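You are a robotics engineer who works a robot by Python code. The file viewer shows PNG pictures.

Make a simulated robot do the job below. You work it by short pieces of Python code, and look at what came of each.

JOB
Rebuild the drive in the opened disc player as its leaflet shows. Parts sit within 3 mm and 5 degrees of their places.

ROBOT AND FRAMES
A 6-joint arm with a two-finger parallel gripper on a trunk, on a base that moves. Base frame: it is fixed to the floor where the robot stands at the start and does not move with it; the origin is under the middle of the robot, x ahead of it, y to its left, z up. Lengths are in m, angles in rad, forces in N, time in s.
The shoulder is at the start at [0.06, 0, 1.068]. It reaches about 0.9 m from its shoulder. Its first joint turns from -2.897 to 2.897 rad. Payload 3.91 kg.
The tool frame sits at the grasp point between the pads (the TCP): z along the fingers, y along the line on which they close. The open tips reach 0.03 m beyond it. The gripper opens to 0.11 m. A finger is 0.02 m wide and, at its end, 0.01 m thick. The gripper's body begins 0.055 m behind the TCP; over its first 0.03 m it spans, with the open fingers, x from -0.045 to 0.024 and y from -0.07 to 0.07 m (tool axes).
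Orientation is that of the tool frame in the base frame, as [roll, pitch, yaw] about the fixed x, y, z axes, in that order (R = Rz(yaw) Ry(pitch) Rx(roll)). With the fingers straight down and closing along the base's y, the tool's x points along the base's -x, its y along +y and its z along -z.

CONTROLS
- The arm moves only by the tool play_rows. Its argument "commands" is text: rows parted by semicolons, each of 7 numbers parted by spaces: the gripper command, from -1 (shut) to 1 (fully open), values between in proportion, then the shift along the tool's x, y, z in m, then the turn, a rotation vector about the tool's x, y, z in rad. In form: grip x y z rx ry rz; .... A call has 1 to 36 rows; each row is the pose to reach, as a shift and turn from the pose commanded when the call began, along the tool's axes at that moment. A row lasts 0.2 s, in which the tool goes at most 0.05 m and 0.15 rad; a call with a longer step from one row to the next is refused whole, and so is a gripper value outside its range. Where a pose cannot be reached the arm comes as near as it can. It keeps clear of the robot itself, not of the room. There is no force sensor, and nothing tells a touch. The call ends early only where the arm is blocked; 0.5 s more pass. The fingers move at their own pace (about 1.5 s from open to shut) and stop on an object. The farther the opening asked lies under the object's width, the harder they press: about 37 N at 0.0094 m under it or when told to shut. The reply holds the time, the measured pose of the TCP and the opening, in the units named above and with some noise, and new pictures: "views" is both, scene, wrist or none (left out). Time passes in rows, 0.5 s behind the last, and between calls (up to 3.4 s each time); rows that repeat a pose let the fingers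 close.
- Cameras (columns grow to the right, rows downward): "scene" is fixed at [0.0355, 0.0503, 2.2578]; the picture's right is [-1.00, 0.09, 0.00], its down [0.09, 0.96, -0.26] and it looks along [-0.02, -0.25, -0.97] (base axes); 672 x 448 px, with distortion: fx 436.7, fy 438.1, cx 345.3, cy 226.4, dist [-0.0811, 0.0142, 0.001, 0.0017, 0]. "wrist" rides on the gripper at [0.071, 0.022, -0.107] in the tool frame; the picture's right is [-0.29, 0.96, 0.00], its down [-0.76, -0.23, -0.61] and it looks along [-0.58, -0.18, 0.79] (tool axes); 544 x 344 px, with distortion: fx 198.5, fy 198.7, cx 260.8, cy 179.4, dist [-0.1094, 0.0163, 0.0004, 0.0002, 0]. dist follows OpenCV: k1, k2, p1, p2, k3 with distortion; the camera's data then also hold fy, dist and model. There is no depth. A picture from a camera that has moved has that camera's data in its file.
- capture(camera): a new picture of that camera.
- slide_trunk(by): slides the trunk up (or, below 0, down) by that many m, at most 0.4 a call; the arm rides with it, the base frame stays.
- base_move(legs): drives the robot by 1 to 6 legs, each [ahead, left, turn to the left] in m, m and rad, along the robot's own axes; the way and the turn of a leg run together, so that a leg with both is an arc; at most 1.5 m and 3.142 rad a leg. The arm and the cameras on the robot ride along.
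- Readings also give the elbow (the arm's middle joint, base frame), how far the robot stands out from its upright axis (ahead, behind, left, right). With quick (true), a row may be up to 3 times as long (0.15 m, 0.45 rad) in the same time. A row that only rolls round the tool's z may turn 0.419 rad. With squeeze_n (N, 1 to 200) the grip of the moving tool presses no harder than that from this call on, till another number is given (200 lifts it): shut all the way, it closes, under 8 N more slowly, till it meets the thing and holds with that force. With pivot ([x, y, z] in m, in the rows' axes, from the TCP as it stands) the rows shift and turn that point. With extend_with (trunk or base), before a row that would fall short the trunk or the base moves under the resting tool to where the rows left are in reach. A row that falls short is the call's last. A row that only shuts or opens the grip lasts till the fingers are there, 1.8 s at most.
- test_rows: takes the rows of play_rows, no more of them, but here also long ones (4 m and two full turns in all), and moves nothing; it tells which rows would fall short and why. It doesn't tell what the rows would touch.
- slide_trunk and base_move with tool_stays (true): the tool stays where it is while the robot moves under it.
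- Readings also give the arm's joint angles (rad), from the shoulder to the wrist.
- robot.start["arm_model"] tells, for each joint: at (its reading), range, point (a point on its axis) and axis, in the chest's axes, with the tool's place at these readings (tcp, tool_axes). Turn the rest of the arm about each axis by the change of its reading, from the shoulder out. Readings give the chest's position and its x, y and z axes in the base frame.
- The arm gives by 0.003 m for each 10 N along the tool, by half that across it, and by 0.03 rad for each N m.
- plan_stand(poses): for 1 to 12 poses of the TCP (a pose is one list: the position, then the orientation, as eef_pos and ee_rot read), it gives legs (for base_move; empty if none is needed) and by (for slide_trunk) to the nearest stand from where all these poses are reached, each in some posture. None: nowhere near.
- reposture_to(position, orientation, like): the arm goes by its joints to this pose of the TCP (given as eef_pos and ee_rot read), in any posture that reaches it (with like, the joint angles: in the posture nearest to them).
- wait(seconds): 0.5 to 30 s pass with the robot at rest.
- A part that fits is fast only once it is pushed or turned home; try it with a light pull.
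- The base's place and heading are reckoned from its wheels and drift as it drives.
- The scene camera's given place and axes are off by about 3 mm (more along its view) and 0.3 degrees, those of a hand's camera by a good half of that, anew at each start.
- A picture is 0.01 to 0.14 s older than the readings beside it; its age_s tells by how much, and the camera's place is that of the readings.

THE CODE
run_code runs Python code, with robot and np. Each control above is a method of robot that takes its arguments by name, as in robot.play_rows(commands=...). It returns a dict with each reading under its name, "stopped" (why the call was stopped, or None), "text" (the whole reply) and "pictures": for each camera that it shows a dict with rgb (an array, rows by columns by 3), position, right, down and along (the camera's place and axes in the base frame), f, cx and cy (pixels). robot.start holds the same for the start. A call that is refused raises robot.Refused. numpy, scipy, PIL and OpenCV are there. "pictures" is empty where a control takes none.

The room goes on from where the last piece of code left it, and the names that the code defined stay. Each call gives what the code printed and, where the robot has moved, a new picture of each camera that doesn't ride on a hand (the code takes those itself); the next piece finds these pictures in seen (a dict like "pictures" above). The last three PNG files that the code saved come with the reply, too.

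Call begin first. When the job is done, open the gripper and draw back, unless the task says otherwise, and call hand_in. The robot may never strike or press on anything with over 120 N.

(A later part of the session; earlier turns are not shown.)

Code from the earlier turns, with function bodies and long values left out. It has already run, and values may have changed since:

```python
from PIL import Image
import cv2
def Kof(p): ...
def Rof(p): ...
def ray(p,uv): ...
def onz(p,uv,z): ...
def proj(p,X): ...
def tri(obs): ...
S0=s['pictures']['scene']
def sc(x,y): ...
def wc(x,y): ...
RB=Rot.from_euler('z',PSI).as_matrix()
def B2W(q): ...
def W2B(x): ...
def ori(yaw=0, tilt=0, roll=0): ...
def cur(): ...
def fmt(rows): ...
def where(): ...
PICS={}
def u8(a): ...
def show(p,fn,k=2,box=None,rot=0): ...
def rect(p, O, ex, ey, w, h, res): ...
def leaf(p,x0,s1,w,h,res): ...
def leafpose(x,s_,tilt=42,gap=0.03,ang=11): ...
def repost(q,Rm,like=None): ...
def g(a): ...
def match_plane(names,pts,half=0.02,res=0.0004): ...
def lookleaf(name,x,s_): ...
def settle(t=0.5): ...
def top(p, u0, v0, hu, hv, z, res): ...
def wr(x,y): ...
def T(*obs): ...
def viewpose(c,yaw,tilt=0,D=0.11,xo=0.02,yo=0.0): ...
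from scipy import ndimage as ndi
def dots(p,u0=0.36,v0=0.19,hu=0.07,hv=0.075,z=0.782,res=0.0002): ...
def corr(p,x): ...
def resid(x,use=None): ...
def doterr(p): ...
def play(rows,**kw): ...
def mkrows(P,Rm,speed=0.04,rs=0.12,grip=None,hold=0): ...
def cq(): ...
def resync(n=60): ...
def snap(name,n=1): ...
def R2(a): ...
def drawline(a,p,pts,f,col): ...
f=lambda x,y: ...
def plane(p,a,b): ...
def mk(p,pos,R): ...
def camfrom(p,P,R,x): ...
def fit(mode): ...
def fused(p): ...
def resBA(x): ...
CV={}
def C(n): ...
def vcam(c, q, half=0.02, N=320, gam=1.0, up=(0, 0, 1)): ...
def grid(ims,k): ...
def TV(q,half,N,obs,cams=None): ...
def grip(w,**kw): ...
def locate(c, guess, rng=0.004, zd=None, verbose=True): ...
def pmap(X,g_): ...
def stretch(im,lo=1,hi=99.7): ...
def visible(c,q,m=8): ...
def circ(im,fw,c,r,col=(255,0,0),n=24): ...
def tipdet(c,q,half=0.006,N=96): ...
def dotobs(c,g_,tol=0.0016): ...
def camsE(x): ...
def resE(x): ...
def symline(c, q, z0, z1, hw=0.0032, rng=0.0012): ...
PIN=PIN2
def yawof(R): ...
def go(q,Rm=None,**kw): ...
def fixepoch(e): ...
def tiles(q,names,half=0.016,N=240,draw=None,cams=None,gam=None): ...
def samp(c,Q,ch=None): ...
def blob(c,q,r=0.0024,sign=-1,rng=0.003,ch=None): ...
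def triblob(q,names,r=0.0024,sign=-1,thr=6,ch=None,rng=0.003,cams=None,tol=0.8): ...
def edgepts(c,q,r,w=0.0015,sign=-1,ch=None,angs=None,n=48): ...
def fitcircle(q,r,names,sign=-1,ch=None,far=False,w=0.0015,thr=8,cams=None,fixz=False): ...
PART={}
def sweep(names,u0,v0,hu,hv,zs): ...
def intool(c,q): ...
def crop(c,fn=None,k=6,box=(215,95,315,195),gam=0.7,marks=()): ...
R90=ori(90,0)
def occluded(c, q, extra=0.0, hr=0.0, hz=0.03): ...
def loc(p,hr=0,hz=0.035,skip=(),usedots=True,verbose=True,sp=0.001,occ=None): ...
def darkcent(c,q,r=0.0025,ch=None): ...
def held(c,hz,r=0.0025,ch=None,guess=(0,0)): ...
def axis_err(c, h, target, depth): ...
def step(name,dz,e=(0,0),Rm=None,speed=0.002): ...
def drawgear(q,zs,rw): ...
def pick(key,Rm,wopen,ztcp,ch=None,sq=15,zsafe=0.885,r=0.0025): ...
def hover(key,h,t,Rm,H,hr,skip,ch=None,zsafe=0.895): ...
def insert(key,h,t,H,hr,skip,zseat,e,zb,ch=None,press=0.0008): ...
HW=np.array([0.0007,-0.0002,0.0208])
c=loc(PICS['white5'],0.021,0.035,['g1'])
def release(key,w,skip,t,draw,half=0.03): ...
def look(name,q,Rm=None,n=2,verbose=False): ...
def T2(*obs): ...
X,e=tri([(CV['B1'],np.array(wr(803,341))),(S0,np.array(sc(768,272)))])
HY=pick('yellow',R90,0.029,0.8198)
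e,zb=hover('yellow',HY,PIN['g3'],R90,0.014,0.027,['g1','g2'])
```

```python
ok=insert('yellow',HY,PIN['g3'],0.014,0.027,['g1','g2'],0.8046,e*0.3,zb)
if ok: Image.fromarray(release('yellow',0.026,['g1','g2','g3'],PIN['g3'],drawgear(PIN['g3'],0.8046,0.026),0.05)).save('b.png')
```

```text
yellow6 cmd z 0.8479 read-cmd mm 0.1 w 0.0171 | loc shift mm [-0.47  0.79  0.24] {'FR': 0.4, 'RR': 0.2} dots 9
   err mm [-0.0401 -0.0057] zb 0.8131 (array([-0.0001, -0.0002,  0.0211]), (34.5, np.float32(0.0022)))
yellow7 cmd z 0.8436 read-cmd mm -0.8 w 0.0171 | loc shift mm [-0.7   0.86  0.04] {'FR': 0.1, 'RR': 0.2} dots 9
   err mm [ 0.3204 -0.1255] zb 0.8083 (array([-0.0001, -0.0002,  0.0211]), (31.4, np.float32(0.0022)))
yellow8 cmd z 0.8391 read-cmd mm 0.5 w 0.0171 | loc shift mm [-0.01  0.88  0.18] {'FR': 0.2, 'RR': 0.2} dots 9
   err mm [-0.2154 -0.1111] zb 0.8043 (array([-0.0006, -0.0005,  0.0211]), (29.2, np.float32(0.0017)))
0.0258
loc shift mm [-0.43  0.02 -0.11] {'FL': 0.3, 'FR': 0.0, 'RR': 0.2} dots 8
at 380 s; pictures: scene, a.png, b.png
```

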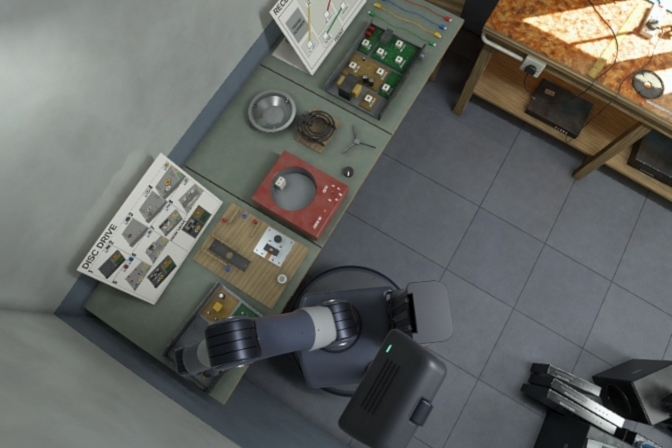

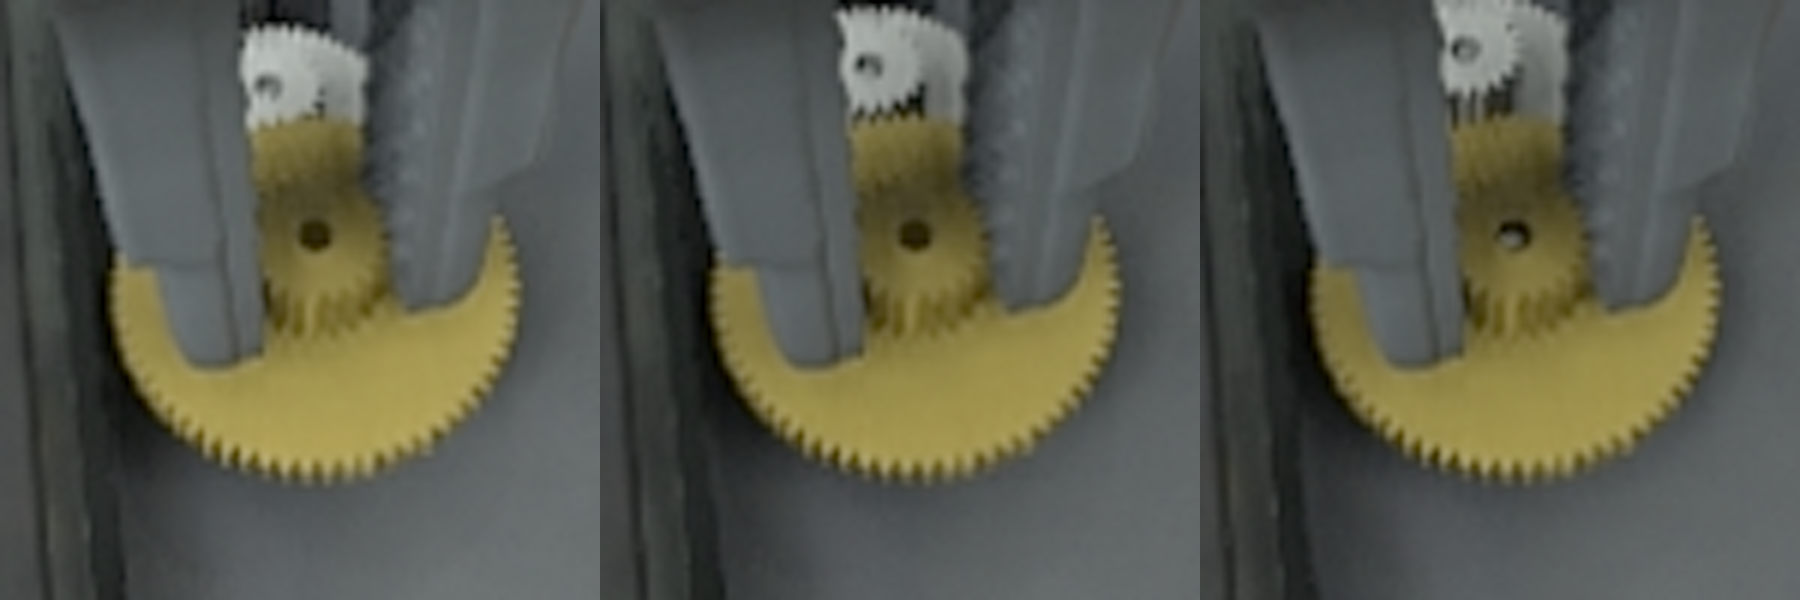

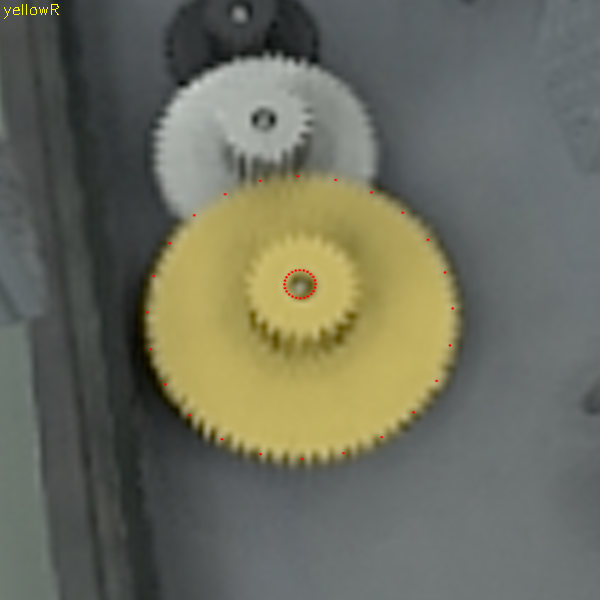

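```python
ims=tiles(PART['r1']-[0,0,.006],['H2','H6','H8','H9','H14','H17'],0.014,240,gam=0.8)
ims+=tiles(PART['r2']-[0,0,.006],['H4','H6','H9','H12','H13','H17'],0.014,240,gam=0.8)
ims+=tiles(PART['b1']-[0,0,.006],['H1','H2','H4','H5','H8','H21'],0.014,240,gam=0.8)
ims+=tiles(PART['b2']-[0,0,.006],['H6','H8','H9','H10','H15','H17'],0.014,240,gam=0.8)
grid(ims,6).save('a.png')
def topgrid(c,u0,v0,hu,hv,z,res,gam=0.8,st=0.02):
    im=u8(255*np.clip(top(c,u0,v0,hu,hv,z,res)/255,0,1)**gam).copy()
    for u in np.arange(np.ceil((u0-hu)/st)*st,u0+hu,st):
        y=int((u0+hu-u)/res); cv2.putText(im,'%.2f'%u,(0,y),0,0.4,(255,255,0),1)
        for v in np.arange(np.ceil((v0-hv)/st)*st,v0+hv,st):
            x=int((v0+hv-v)/res); cv2.circle(im,(x,y),1,(0,255,255),-1); cv2.putText(im,'%.2f'%v,(x-14,12),0,0.4,(255,255,0),1)
    return im
Image.fromarray(np.hstack([topgrid(CV['H11'],0.51,0.03,0.11,0.07,0.793,0.00025),topgrid(CV['H16'],0.51,-0.08,0.11,0.07,0.793,0.00025)])).save('b.png')
Image.fromarray(np.hstack([topgrid(CV['E3'],0.43,0.335,0.07,0.095,0.796,0.00025),topgrid(CV['E3'],0.43,0.335,0.07,0.095,0.823,0.00025)])).save('c.png')
```

```text
at 380 s; pictures: a.png, b.png, c.png
```

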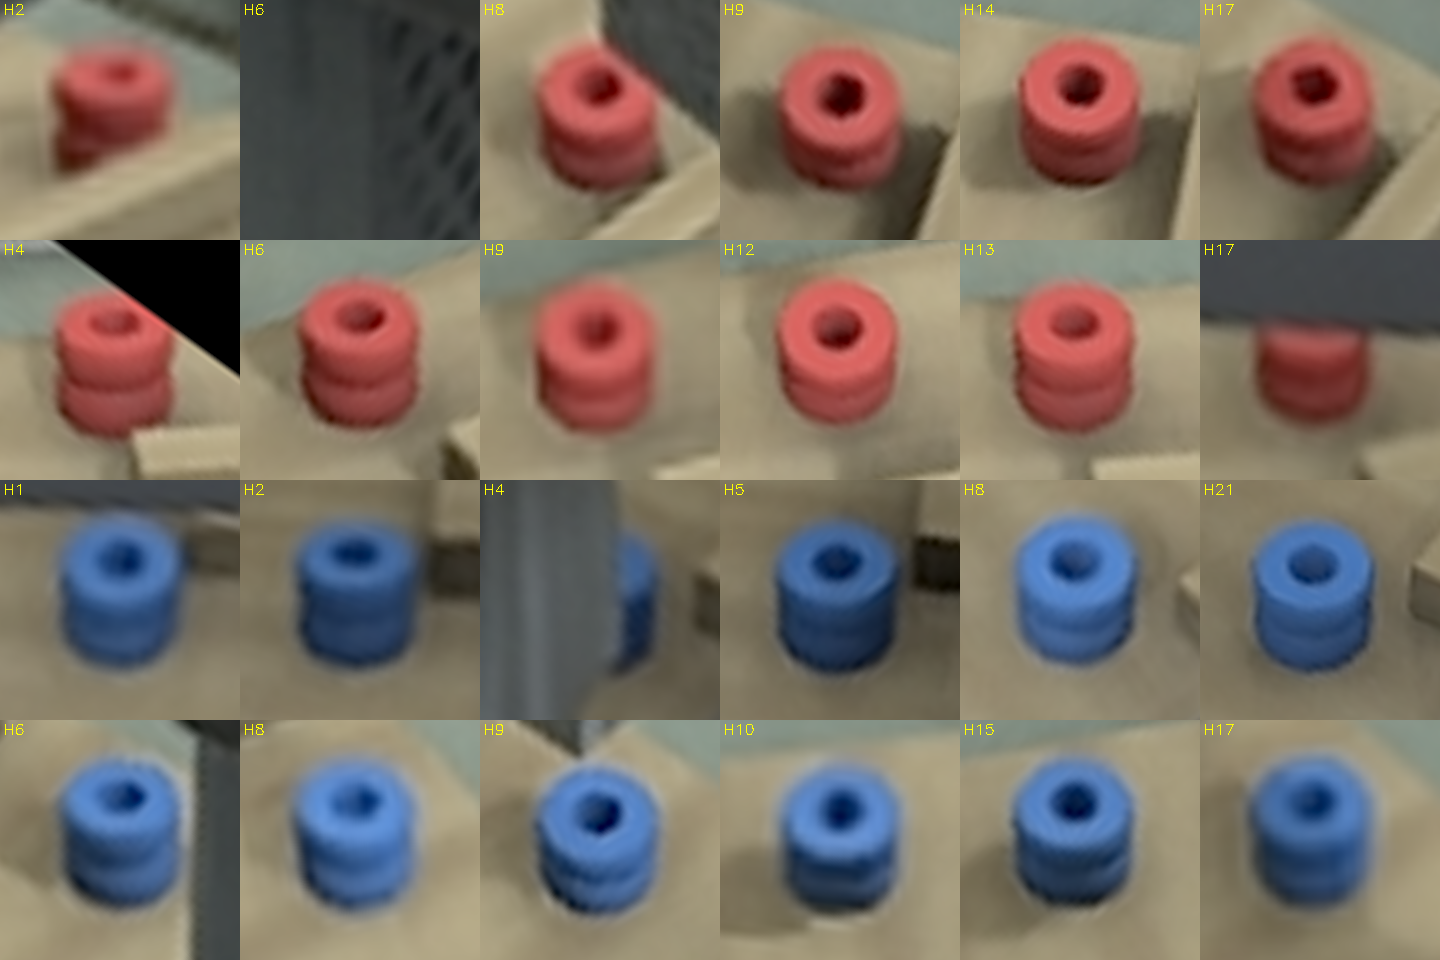

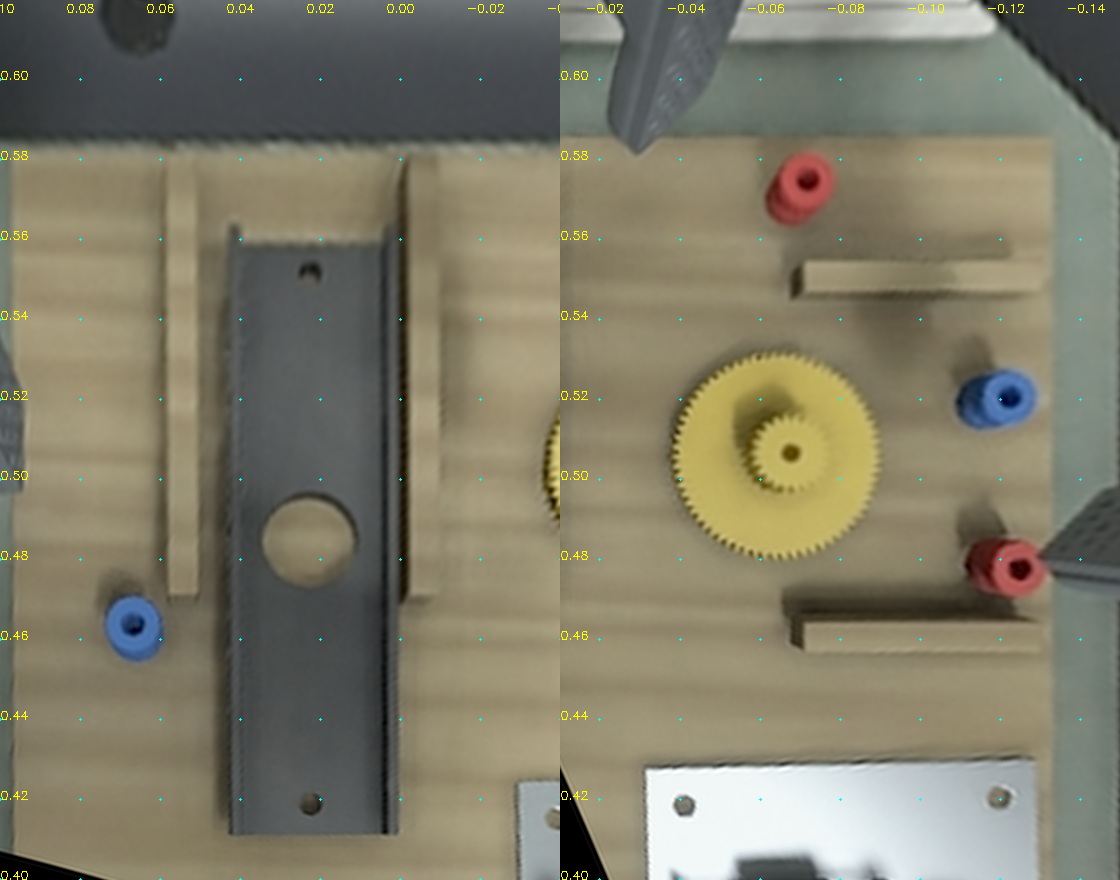

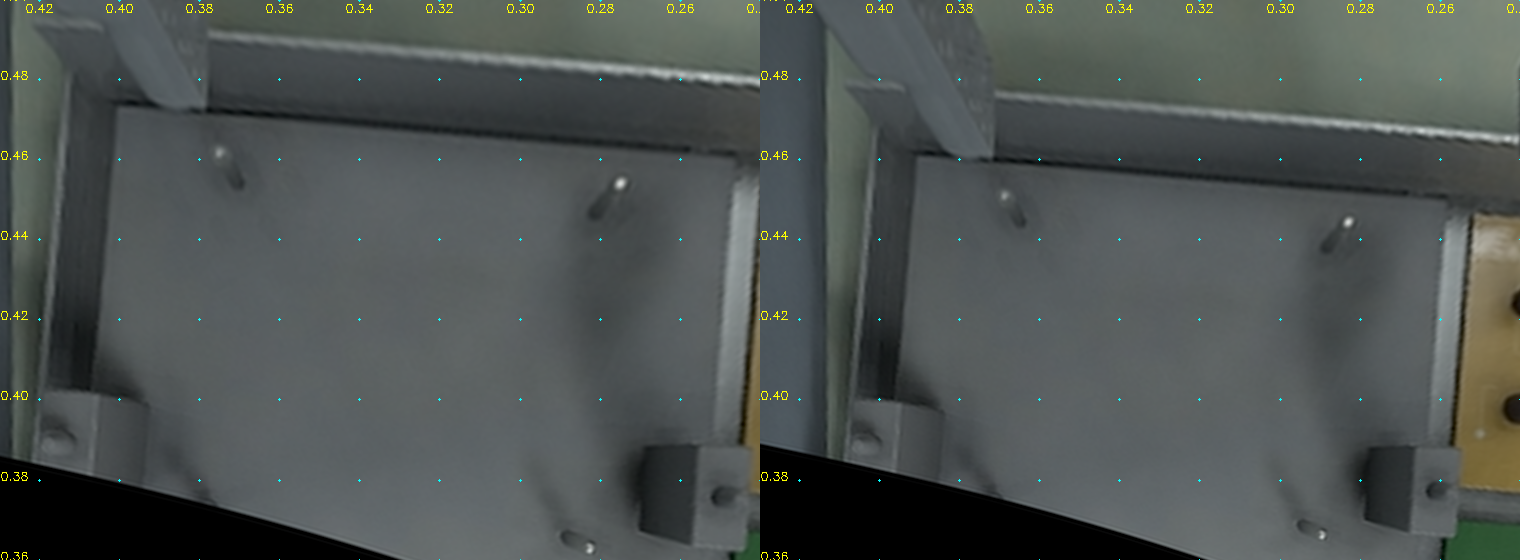

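```python
for k in ['r1','r2','b1','b2']: PART[k][2]=0.7969
RED=[1,0,0]; BLU=[0,0,1]; RP=ori(-4.5,0); GS=['g1','g2','g3']
h=pick('r1',ori(0,0),0.022,0.8182,ch=RED,sq=12,r=0.0027)
e,zb=hover('r1',h,PIN['RL'],RP,0.012,0.008,GS,ch=RED)
```

```text
hover: bore [ 0.4776 -0.1237  0.7969] err mm [ 0.2805 -1.2993] 51.638237 0.0023655666
before [ 0.0005 -0.001   0.0213] (71.9, np.float32(0.0023))
w 0.0126
gripped [-0.0008 -0.0026  0.0213] (30.9, np.float32(0.0025))
lifted [-0.0003 -0.0014  0.0213] (51.0, np.float32(0.0023)) 0.0126
loc shift mm [-1.33 -0.12  0.17] {'FL': 0.1, 'FR': 0.1, 'RR': 0.4} dots 10
   err mm [1.1604 1.5273] 0.8282940839534685 (array([-0.0011, -0.0014,  0.0213]), (29.5, np.float32(0.0026)))
r15 cmd z 0.8513 read-cmd mm 0.1 w 0.0126 | loc shift mm [-1.37  0.11  0.15] {'FL': 0.1, 'FR': 0.2, 'RR': 0.6} dots 10
   err mm [ 0.6568 -0.1245] 0.8182369221935059 (array([-0.0012, -0.0015,  0.0213]), (26.0, np.float32(0.0026)))
at 404 s; pictures: scene, a.png, b.png
```

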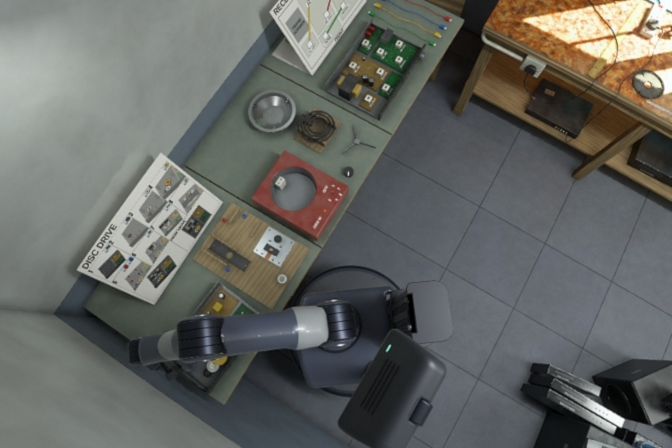

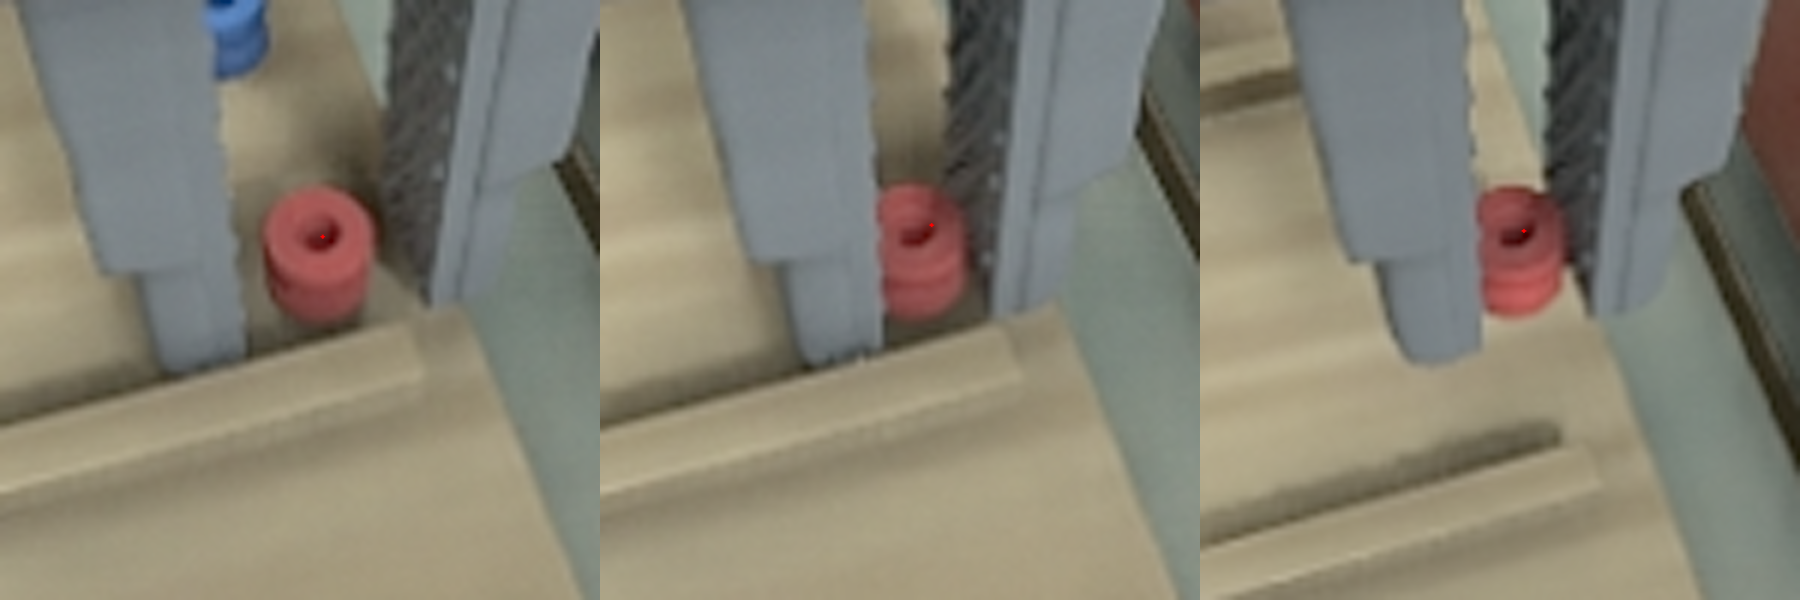

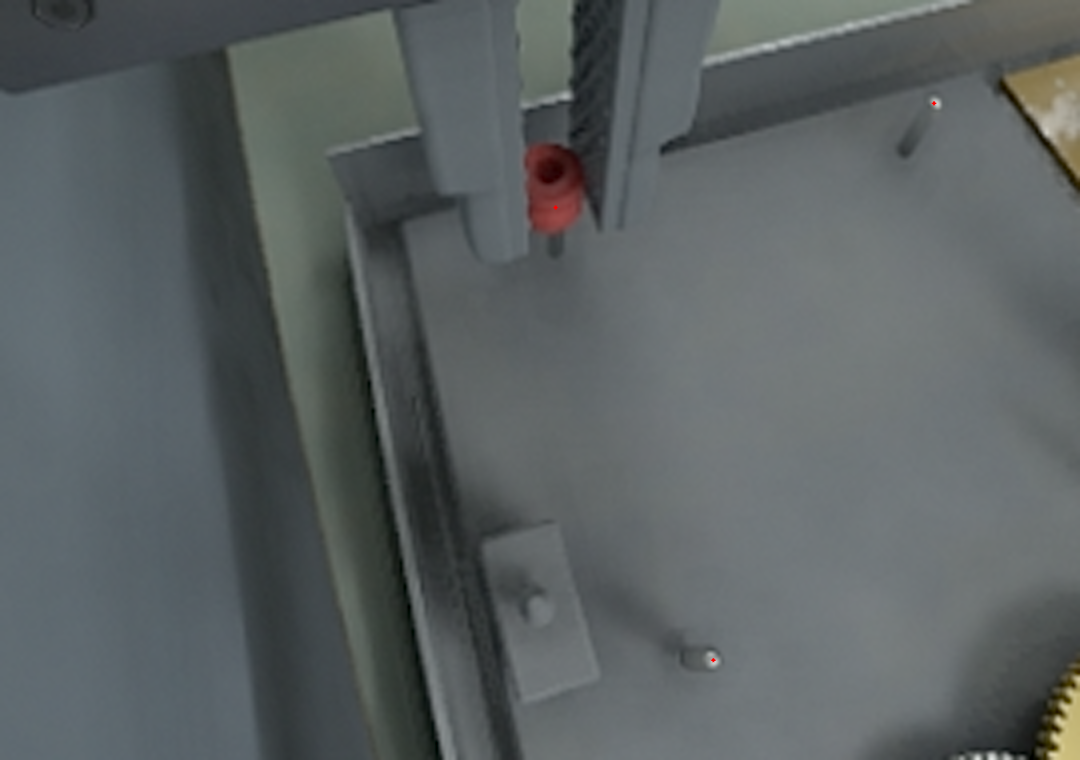

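```python
def damper_in_hand(c,hz,col):
    # outline in the tool frame: far rim of top, near rim of bottom
    ch=np.array([1,-.5,-.5] if col=='r' else [-1,0,1.]); Rb=RB.T@c['Rt']; Pb=W2B(c['P']); out=[]
    for z,a0 in [(hz+0.0005,np.pi+0.3),(hz+0.0115,0.3)]:
        rr=[]
        for a in a0+np.linspace(-0.45,0.35,9):
            t=np.arange(0.004,0.0105,0.0001); Q=Pb+np.stack([t*np.cos(a),t*np.sin(a),0*t+z],1)@Rb.T
            pr=samp(c,Q[None],ch)[0]; gr=-ndi.gaussian_filter1d(pr,3,order=1,mode='nearest'); rr.append(t[gr.argmax()])
        out.append(np.median(rr))
    return np.array([(out[1]-out[0])/2/np.cos(0.25),-0.0001,hz]),(out[0]+out[1])/2
def drawheld(c,h,r,H,rb=0.0027,k=10,box=(245,120,295,170)):
    Rb=RB.T@c['Rt']; a=np.arange(20)*np.pi/10
    m=[W2B(c['P'])+Rb@(h+[rr*np.cos(x),rr*np.sin(x),z]) for rr,z in [(r,0),(rb,0),(r,H)] for x in a]
    return crop(c,k=k,box=box,marks=m)
ims=[]
for n in ['r12','r13','r14','r15']:
    c=C(n); hh,rad=damper_in_hand(c,0.0213,'r'); print(n,hh,rad); ims.append(drawheld(c,hh,0.007,0.012))
grid(ims,4).save('a.png')
```

```text
r12 [-0.0013 -0.0001  0.0213] 0.0066500000000000075
r13 [-0.0011 -0.0001  0.0213] 0.006400000000000006
r14 [-0.0013 -0.0001  0.0213] 0.0066500000000000075
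r15 [-0.0012 -0.0001  0.0213] 0.006650000000000007
at 404 s; pictures: a.png
```

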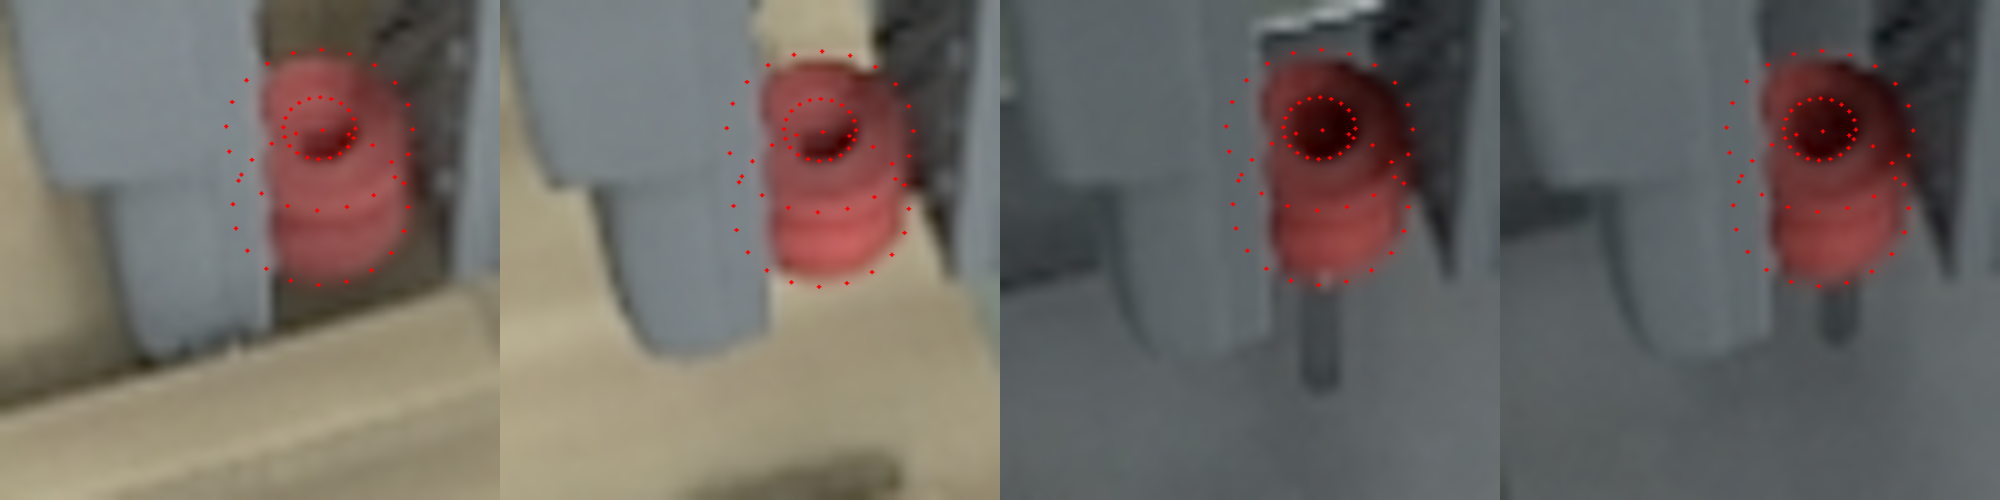

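```python
_held=held
def held(c,hz,r=0.0025,ch=None,guess=(0,0)):
    if ch in (RED,BLU) and c['w']<0.016:
        h,rad=damper_in_hand(c,hz,'r' if ch==RED else 'b'); h[1]=-0.0002; return h,W2B(c['P']+c['Rt']@h),round(float(rad),4)
    return _held(c,hz,r,ch,guess)
def align(key,h,t,H,hr,skip,e,tol=0.00035,n=3):
    for i in range(n):
        p=step(key+'a',0,e*0.8); c=loc(p,hr,h[2]+H,skip); e,zb=axis_err(c,h,t,H); print('   err mm',e*1e3,'zb %.4f'%zb)
        if np.linalg.norm(e)<tol: break
    return e,zb
h=np.array([-0.0012,-0.0002,0.0213]); t=PIN['RL']
c=loc(PICS['r15'],0.008,0.033,GS); e,zb=axis_err(c,h,t,0.012); print(e)
e,zb=align('r1',h,t,0.012,0.008,GS,e)
ok=insert('r1',h,t,0.012,0.008,GS,0.796,e*0.5,zb,ch=RED)
```

```text
loc shift mm [-1.37  0.11  0.15] {'FL': 0.1, 'FR': 0.2, 'RR': 0.6} dots 10
[-0.0004 -0.0012]
r1a cmd z 0.8513 read-cmd mm 0.1 w 0.0126 | loc shift mm [-1.24 -0.03  0.19] {'FL': 0.1, 'FR': 0.4, 'RR': 0.4} dots 7
   err mm [-0.6674 -0.0788] zb 0.8183
r1a cmd z 0.8513 read-cmd mm 1.2 w 0.0126 | loc shift mm [-1.52 -0.11  0.08] {'FL': 0.1, 'FR': 0.4, 'RR': 0.6} dots 0
   err mm [0.5956 0.0315] zb 0.8184
r1a cmd z 0.8513 read-cmd mm 0.5 w 0.0126 | loc shift mm [-1.23 -0.02  0.33] {'FL': 0.1, 'FR': 0.4, 'RR': 0.3} dots 5
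   err mm [-0.3858  0.0149] zb 0.8185
r16 cmd z 0.8450 read-cmd mm 0.9 w 0.0126 | loc shift mm [-1.22  0.03  0.37] {'FL': 0.1, 'FR': 0.7, 'RR': 0.3} dots 0
   err mm [-0.4531  0.2481] zb 0.8123 (array([-0.0011, -0.0002,  0.0213]), 0.0066)
r17 cmd z 0.8367 read-cmd mm 0.5 w 0.0126 | loc shift mm [-1.28  0.08  0.38] {'FL': 0.1, 'FR': 0.3, 'RR': 0.4} dots 8
   err mm [-0.0776  0.1247] zb 0.8040 (array([-0.0012, -0.0002,  0.0213]), 0.0066)
r18 cmd z 0.8280 read-cmd mm -0.4 w 0.0126 | loc shift mm [-1.3  -0.06  0.57] {'FL': 0.1, 'FR': 0.7, 'RR': 0.4} dots 0
   err mm [-0.1527  0.1466] zb 0.7951 (array([-0.0008, -0.0002,  0.0213]), 0.0061)
at 413 s; pictures: scene, a.png
```

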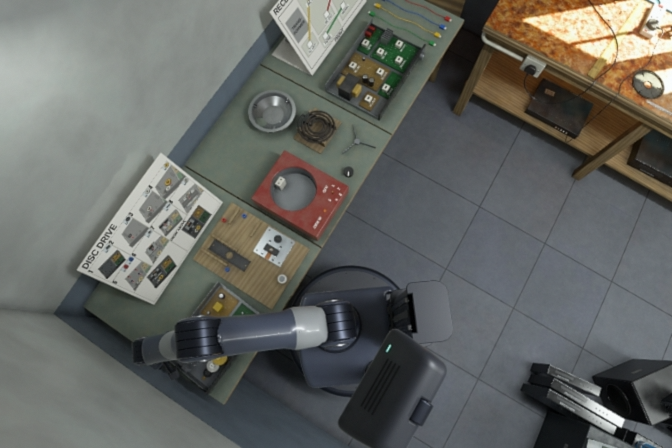

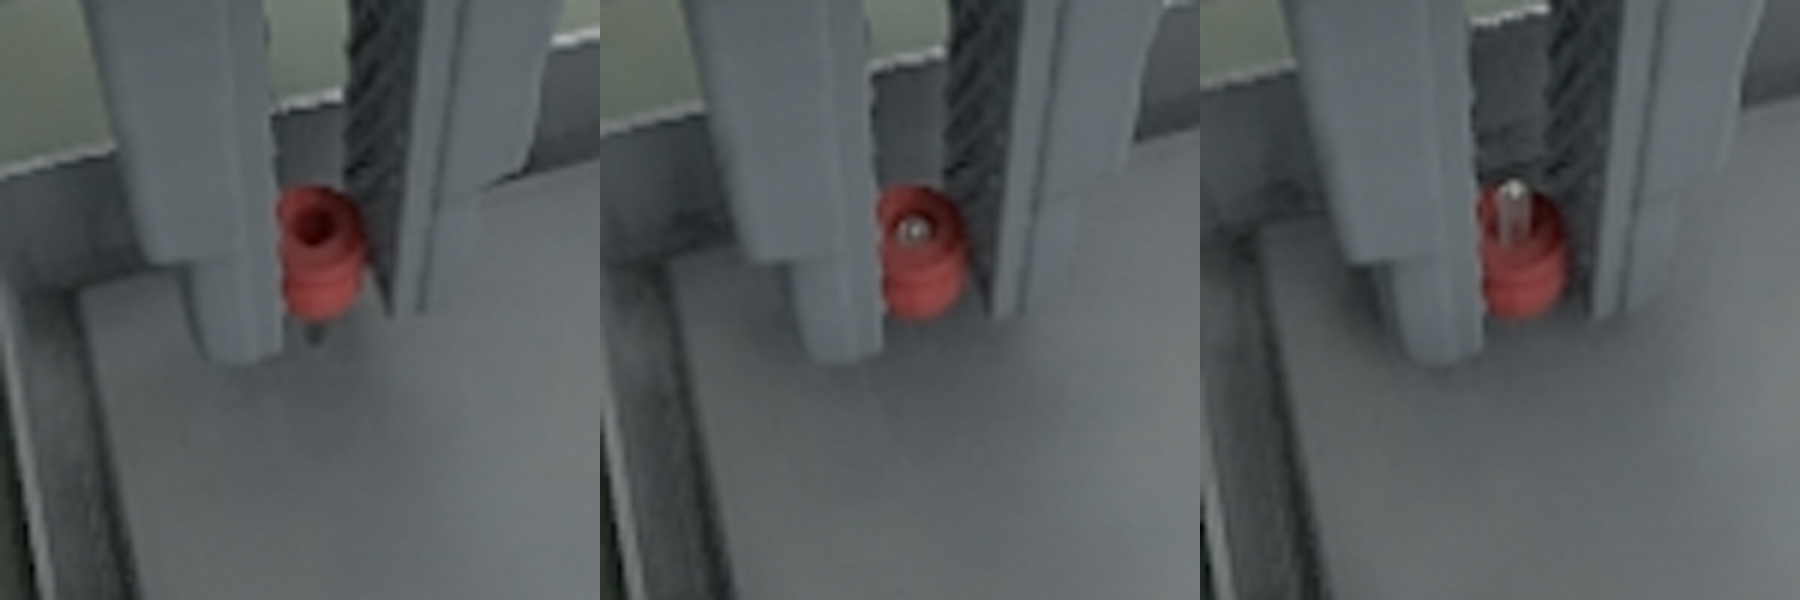

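```python
p=step('r19',-0.001); c=loc(p,0.008,0.033,GS); print(axis_err(c,h,t,0.012))
def drawdamp(q,zs=0.7955):
    def dr(im,fw):
        circ(im,fw,[q[0],q[1],zs],0.007,(0,255,0)); circ(im,fw,[q[0],q[1],zs+0.012],0.007,(0,255,0))
    return dr
Image.fromarray(release('r1',0.020,GS,t,drawdamp(t),0.025)).save('c.png')
resync()
h=pick('r2',ori(0,0),0.022,0.8182,ch=RED,sq=12,r=0.0027); t=PIN['RR']
e,zb=hover('r2',h,t,RP,0.012,0.008,GS,ch=RED)
```

```text
r19 cmd z 0.8270 read-cmd mm 1.0 w 0.0126 | loc shift mm [-1.38 -0.13  0.99] {'FL': 0.1, 'FR': 0.7, 'RR': 0.4} dots 0
(array([-0.0001,  0.0002]), np.float64(0.79492819329809))
0.0195
loc shift mm [-1.2   0.29  0.29] {'FL': 0.3, 'FR': 0.1, 'RR': 0.3, 'RL': 0.2} dots 18
resync rot [-0.0005  0.0003  0.001 ] shift here [-0.0002  0.0007 -0.0001] n 47
hover: bore [ 0.5723 -0.0709  0.7969] err mm [-0.173  -0.2366] 47.35749 0.0023603274
before [ 0.0002 -0.0002  0.0213] (71.5, np.float32(0.0023))
w 0.0127
gripped [-0.0015 -0.0002  0.0213] 0.0067
lifted [-0.0015 -0.0002  0.0213] 0.0067 0.0127
loc shift mm [-0.71  0.74  0.31] {'FR': 0.4, 'RL': 0.4} dots 20
   err mm [-0.4476 -0.4188] 0.8284853903028605 (array([-0.0014, -0.0002,  0.0213]), 0.0067)
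r25 cmd z 0.8511 read-cmd mm 0.5 w 0.0127 | loc shift mm [-0.75  0.48  0.46] {'FR': 0.2, 'RL': 0.1} dots 20
   err mm [-0.1714  0.4377] 0.8184590463808288 (array([-0.0015, -0.0002,  0.0213]), 0.0068)
at 441 s; pictures: scene, c.png, a.png, b.png
```

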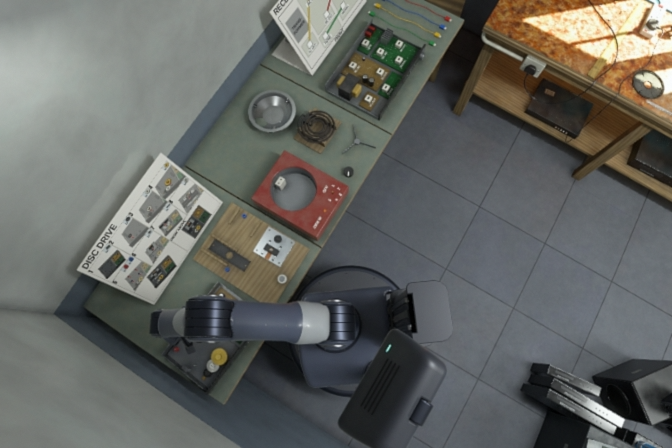

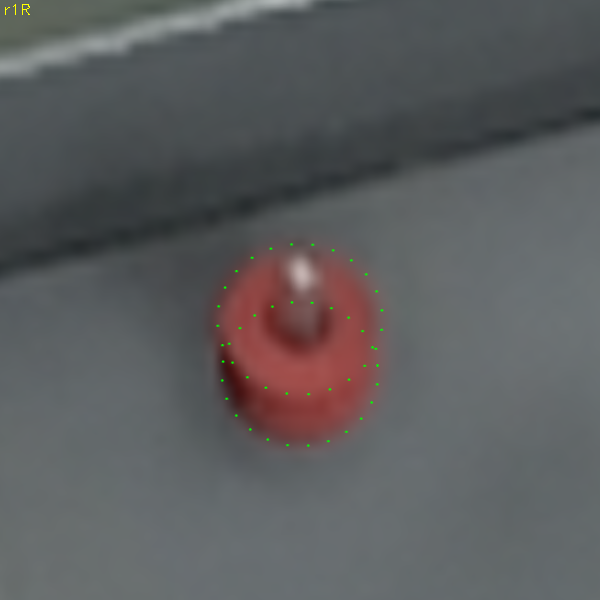

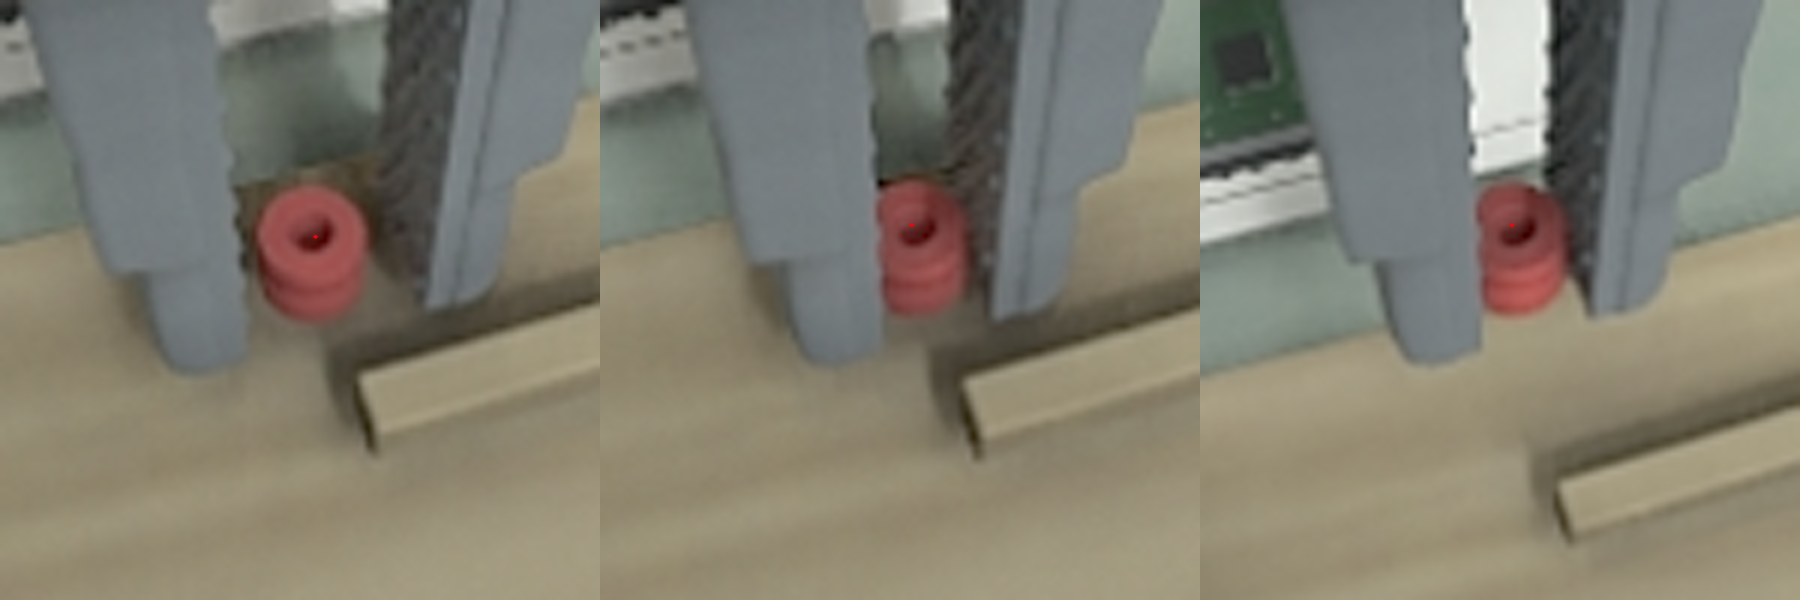

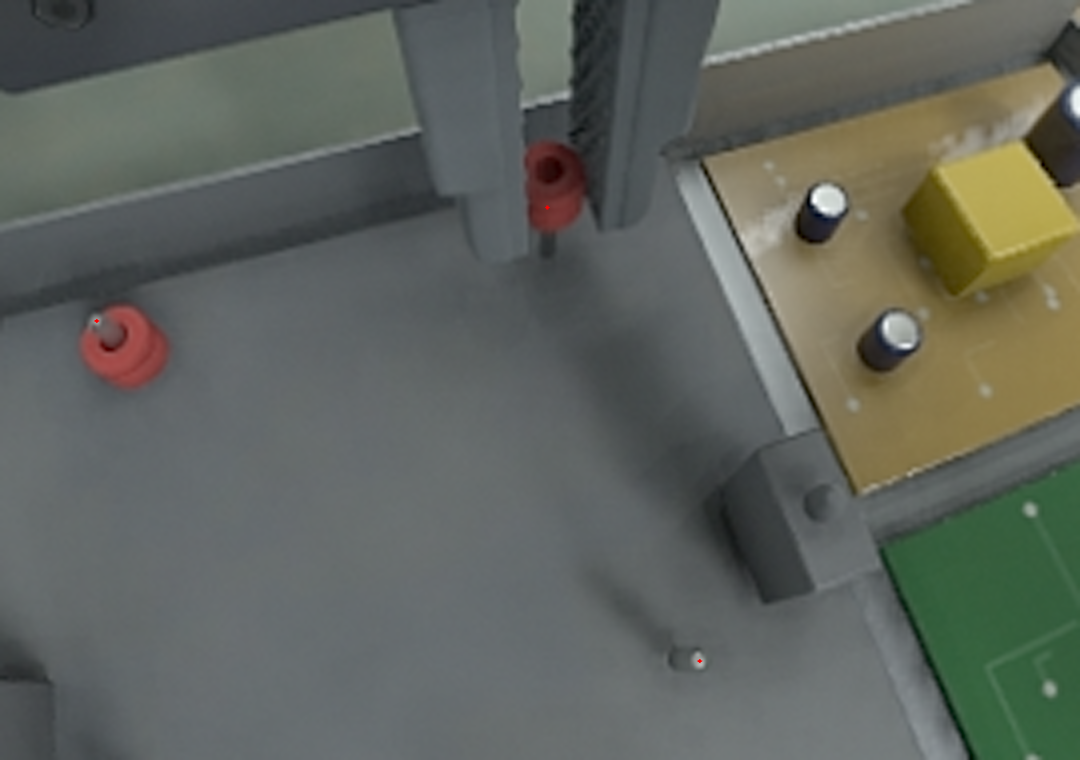

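```python
ok=insert('r2',h,t,0.012,0.008,GS,0.7953,e,zb,ch=RED,press=0.001)
if ok: Image.fromarray(release('r2',0.020,GS,t,drawdamp(t),0.025)).save('c.png')
```

```text
r26 cmd z 0.8448 read-cmd mm 0.8 w 0.0127 | loc shift mm [-0.45  0.63  1.09] {'FR': 0.1, 'RL': 0.1} dots 16
   err mm [-0.5716 -0.3199] zb 0.8129 (array([-0.0015, -0.0002,  0.0213]), 0.0068)
r27 cmd z 0.8357 read-cmd mm 0.7 w 0.0127 | loc shift mm [-0.16 -0.1   0.61] {'FR': 0.3, 'RL': 0.2} dots 17
   err mm [-0.6982  0.1508] zb 0.8032 (array([-0.0015, -0.0002,  0.0213]), 0.0068)
r28 cmd z 0.8268 read-cmd mm 0.9 w 0.0127 | loc shift mm [-0.47  0.26  0.62] {'FR': 0.3, 'RL': 0.2} dots 16
   err mm [-0.6866  0.1039] zb 0.7944 (array([-0.0013, -0.0002,  0.0213]), 0.0065)
0.0196
loc shift mm [-0.42  0.19  0.34] {'FR': 0.2, 'RR': 0.0, 'RL': 0.2} dots 20
at 452 s; pictures: scene, a.png, c.png
```

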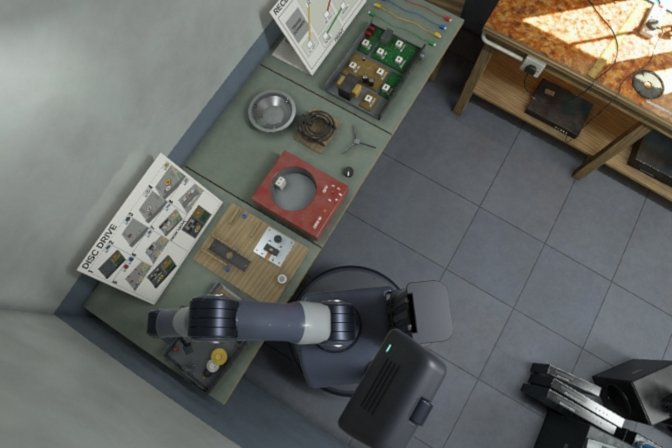

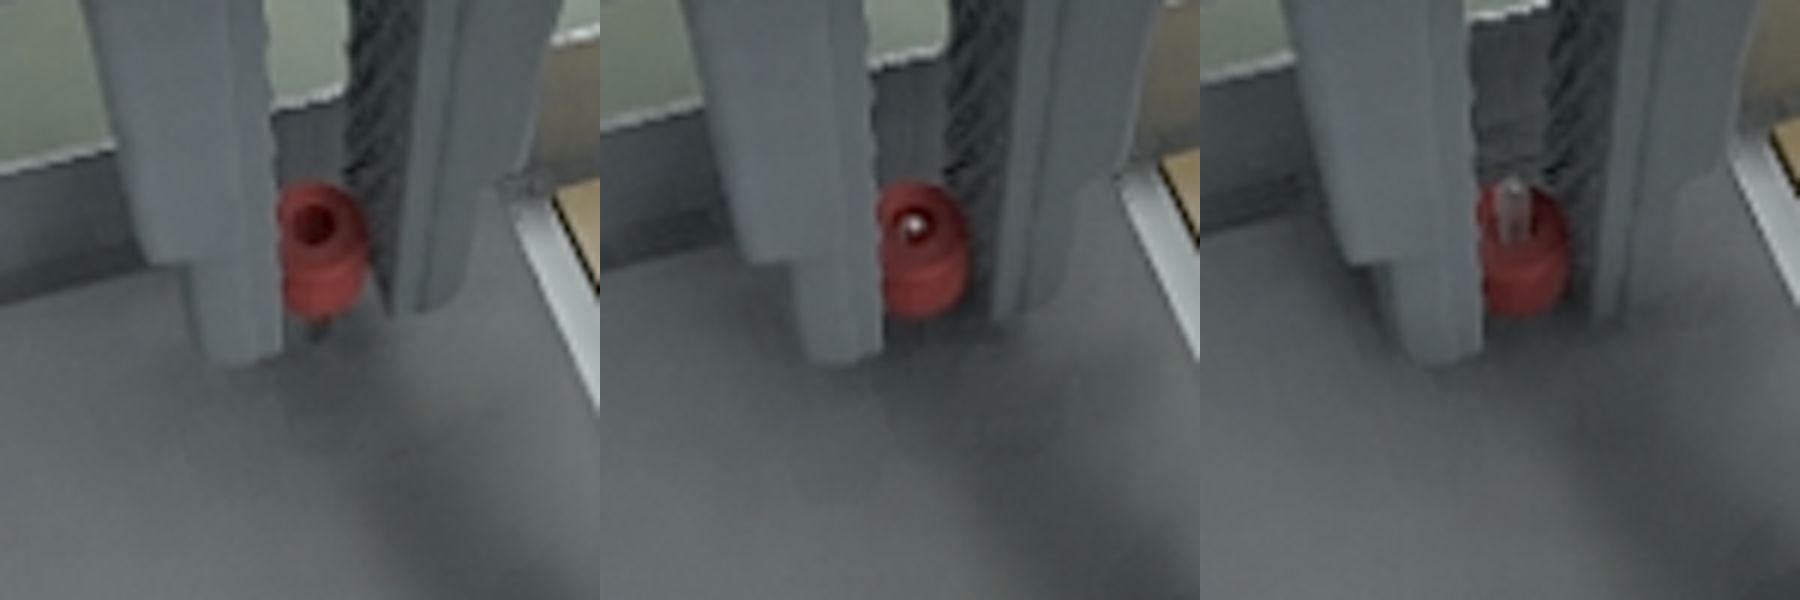

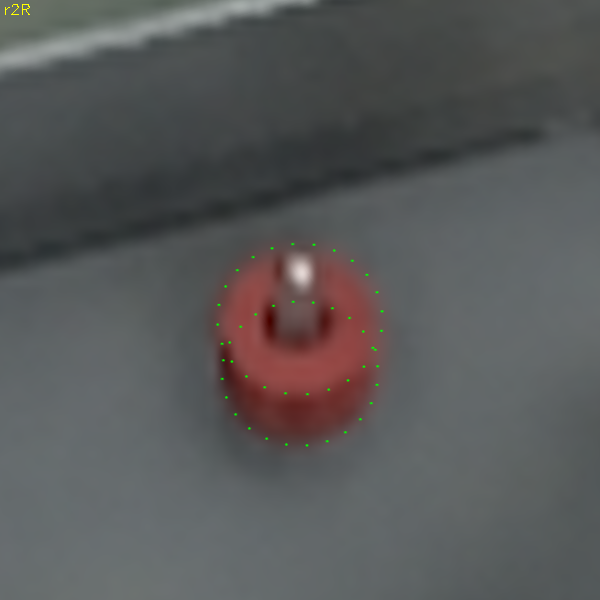

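```python
h=pick('b2',ori(0,0),0.022,0.8182,ch=BLU,sq=12,r=0.0027); t=PIN['FL']
e,zb=hover('b2',h,t,ori(76,0),0.012,0.008,GS,ch=BLU)
```

```text
hover: bore [ 0.5187 -0.1211  0.7969] err mm [-1.2343 -0.9913] 49.746227 0.0023636494
before [ 0.0003 -0.      0.0213] (73.5, np.float32(0.0022))
w 0.0134
gripped [-0.0013 -0.0002  0.0213] 0.0067
lifted [-0.0011 -0.0002  0.0213] 0.0065 0.0134
loc shift mm [-0.51 -0.54  0.29] {'FR': 0.3, 'RR': 0.3, 'RL': 0.3, 'brass': 0.1} dots 0
   err mm [-0.016  -0.4288] 0.8285476579763894 (array([-0.0011, -0.0002,  0.0213]), 0.0066)
b25 cmd z 0.8514 read-cmd mm 0.3 w 0.0134 | loc shift mm [-0.53 -0.61  0.24] {'FR': 0.4, 'RR': 0.2, 'RL': 0.6, 'brass': 0.2} dots 0
   err mm [ 0.0923 -0.2105] 0.818445236797445 (array([-0.0012, -0.0002,  0.0213]), 0.0065)
at 474 s; pictures: scene, a.png, b.png
```

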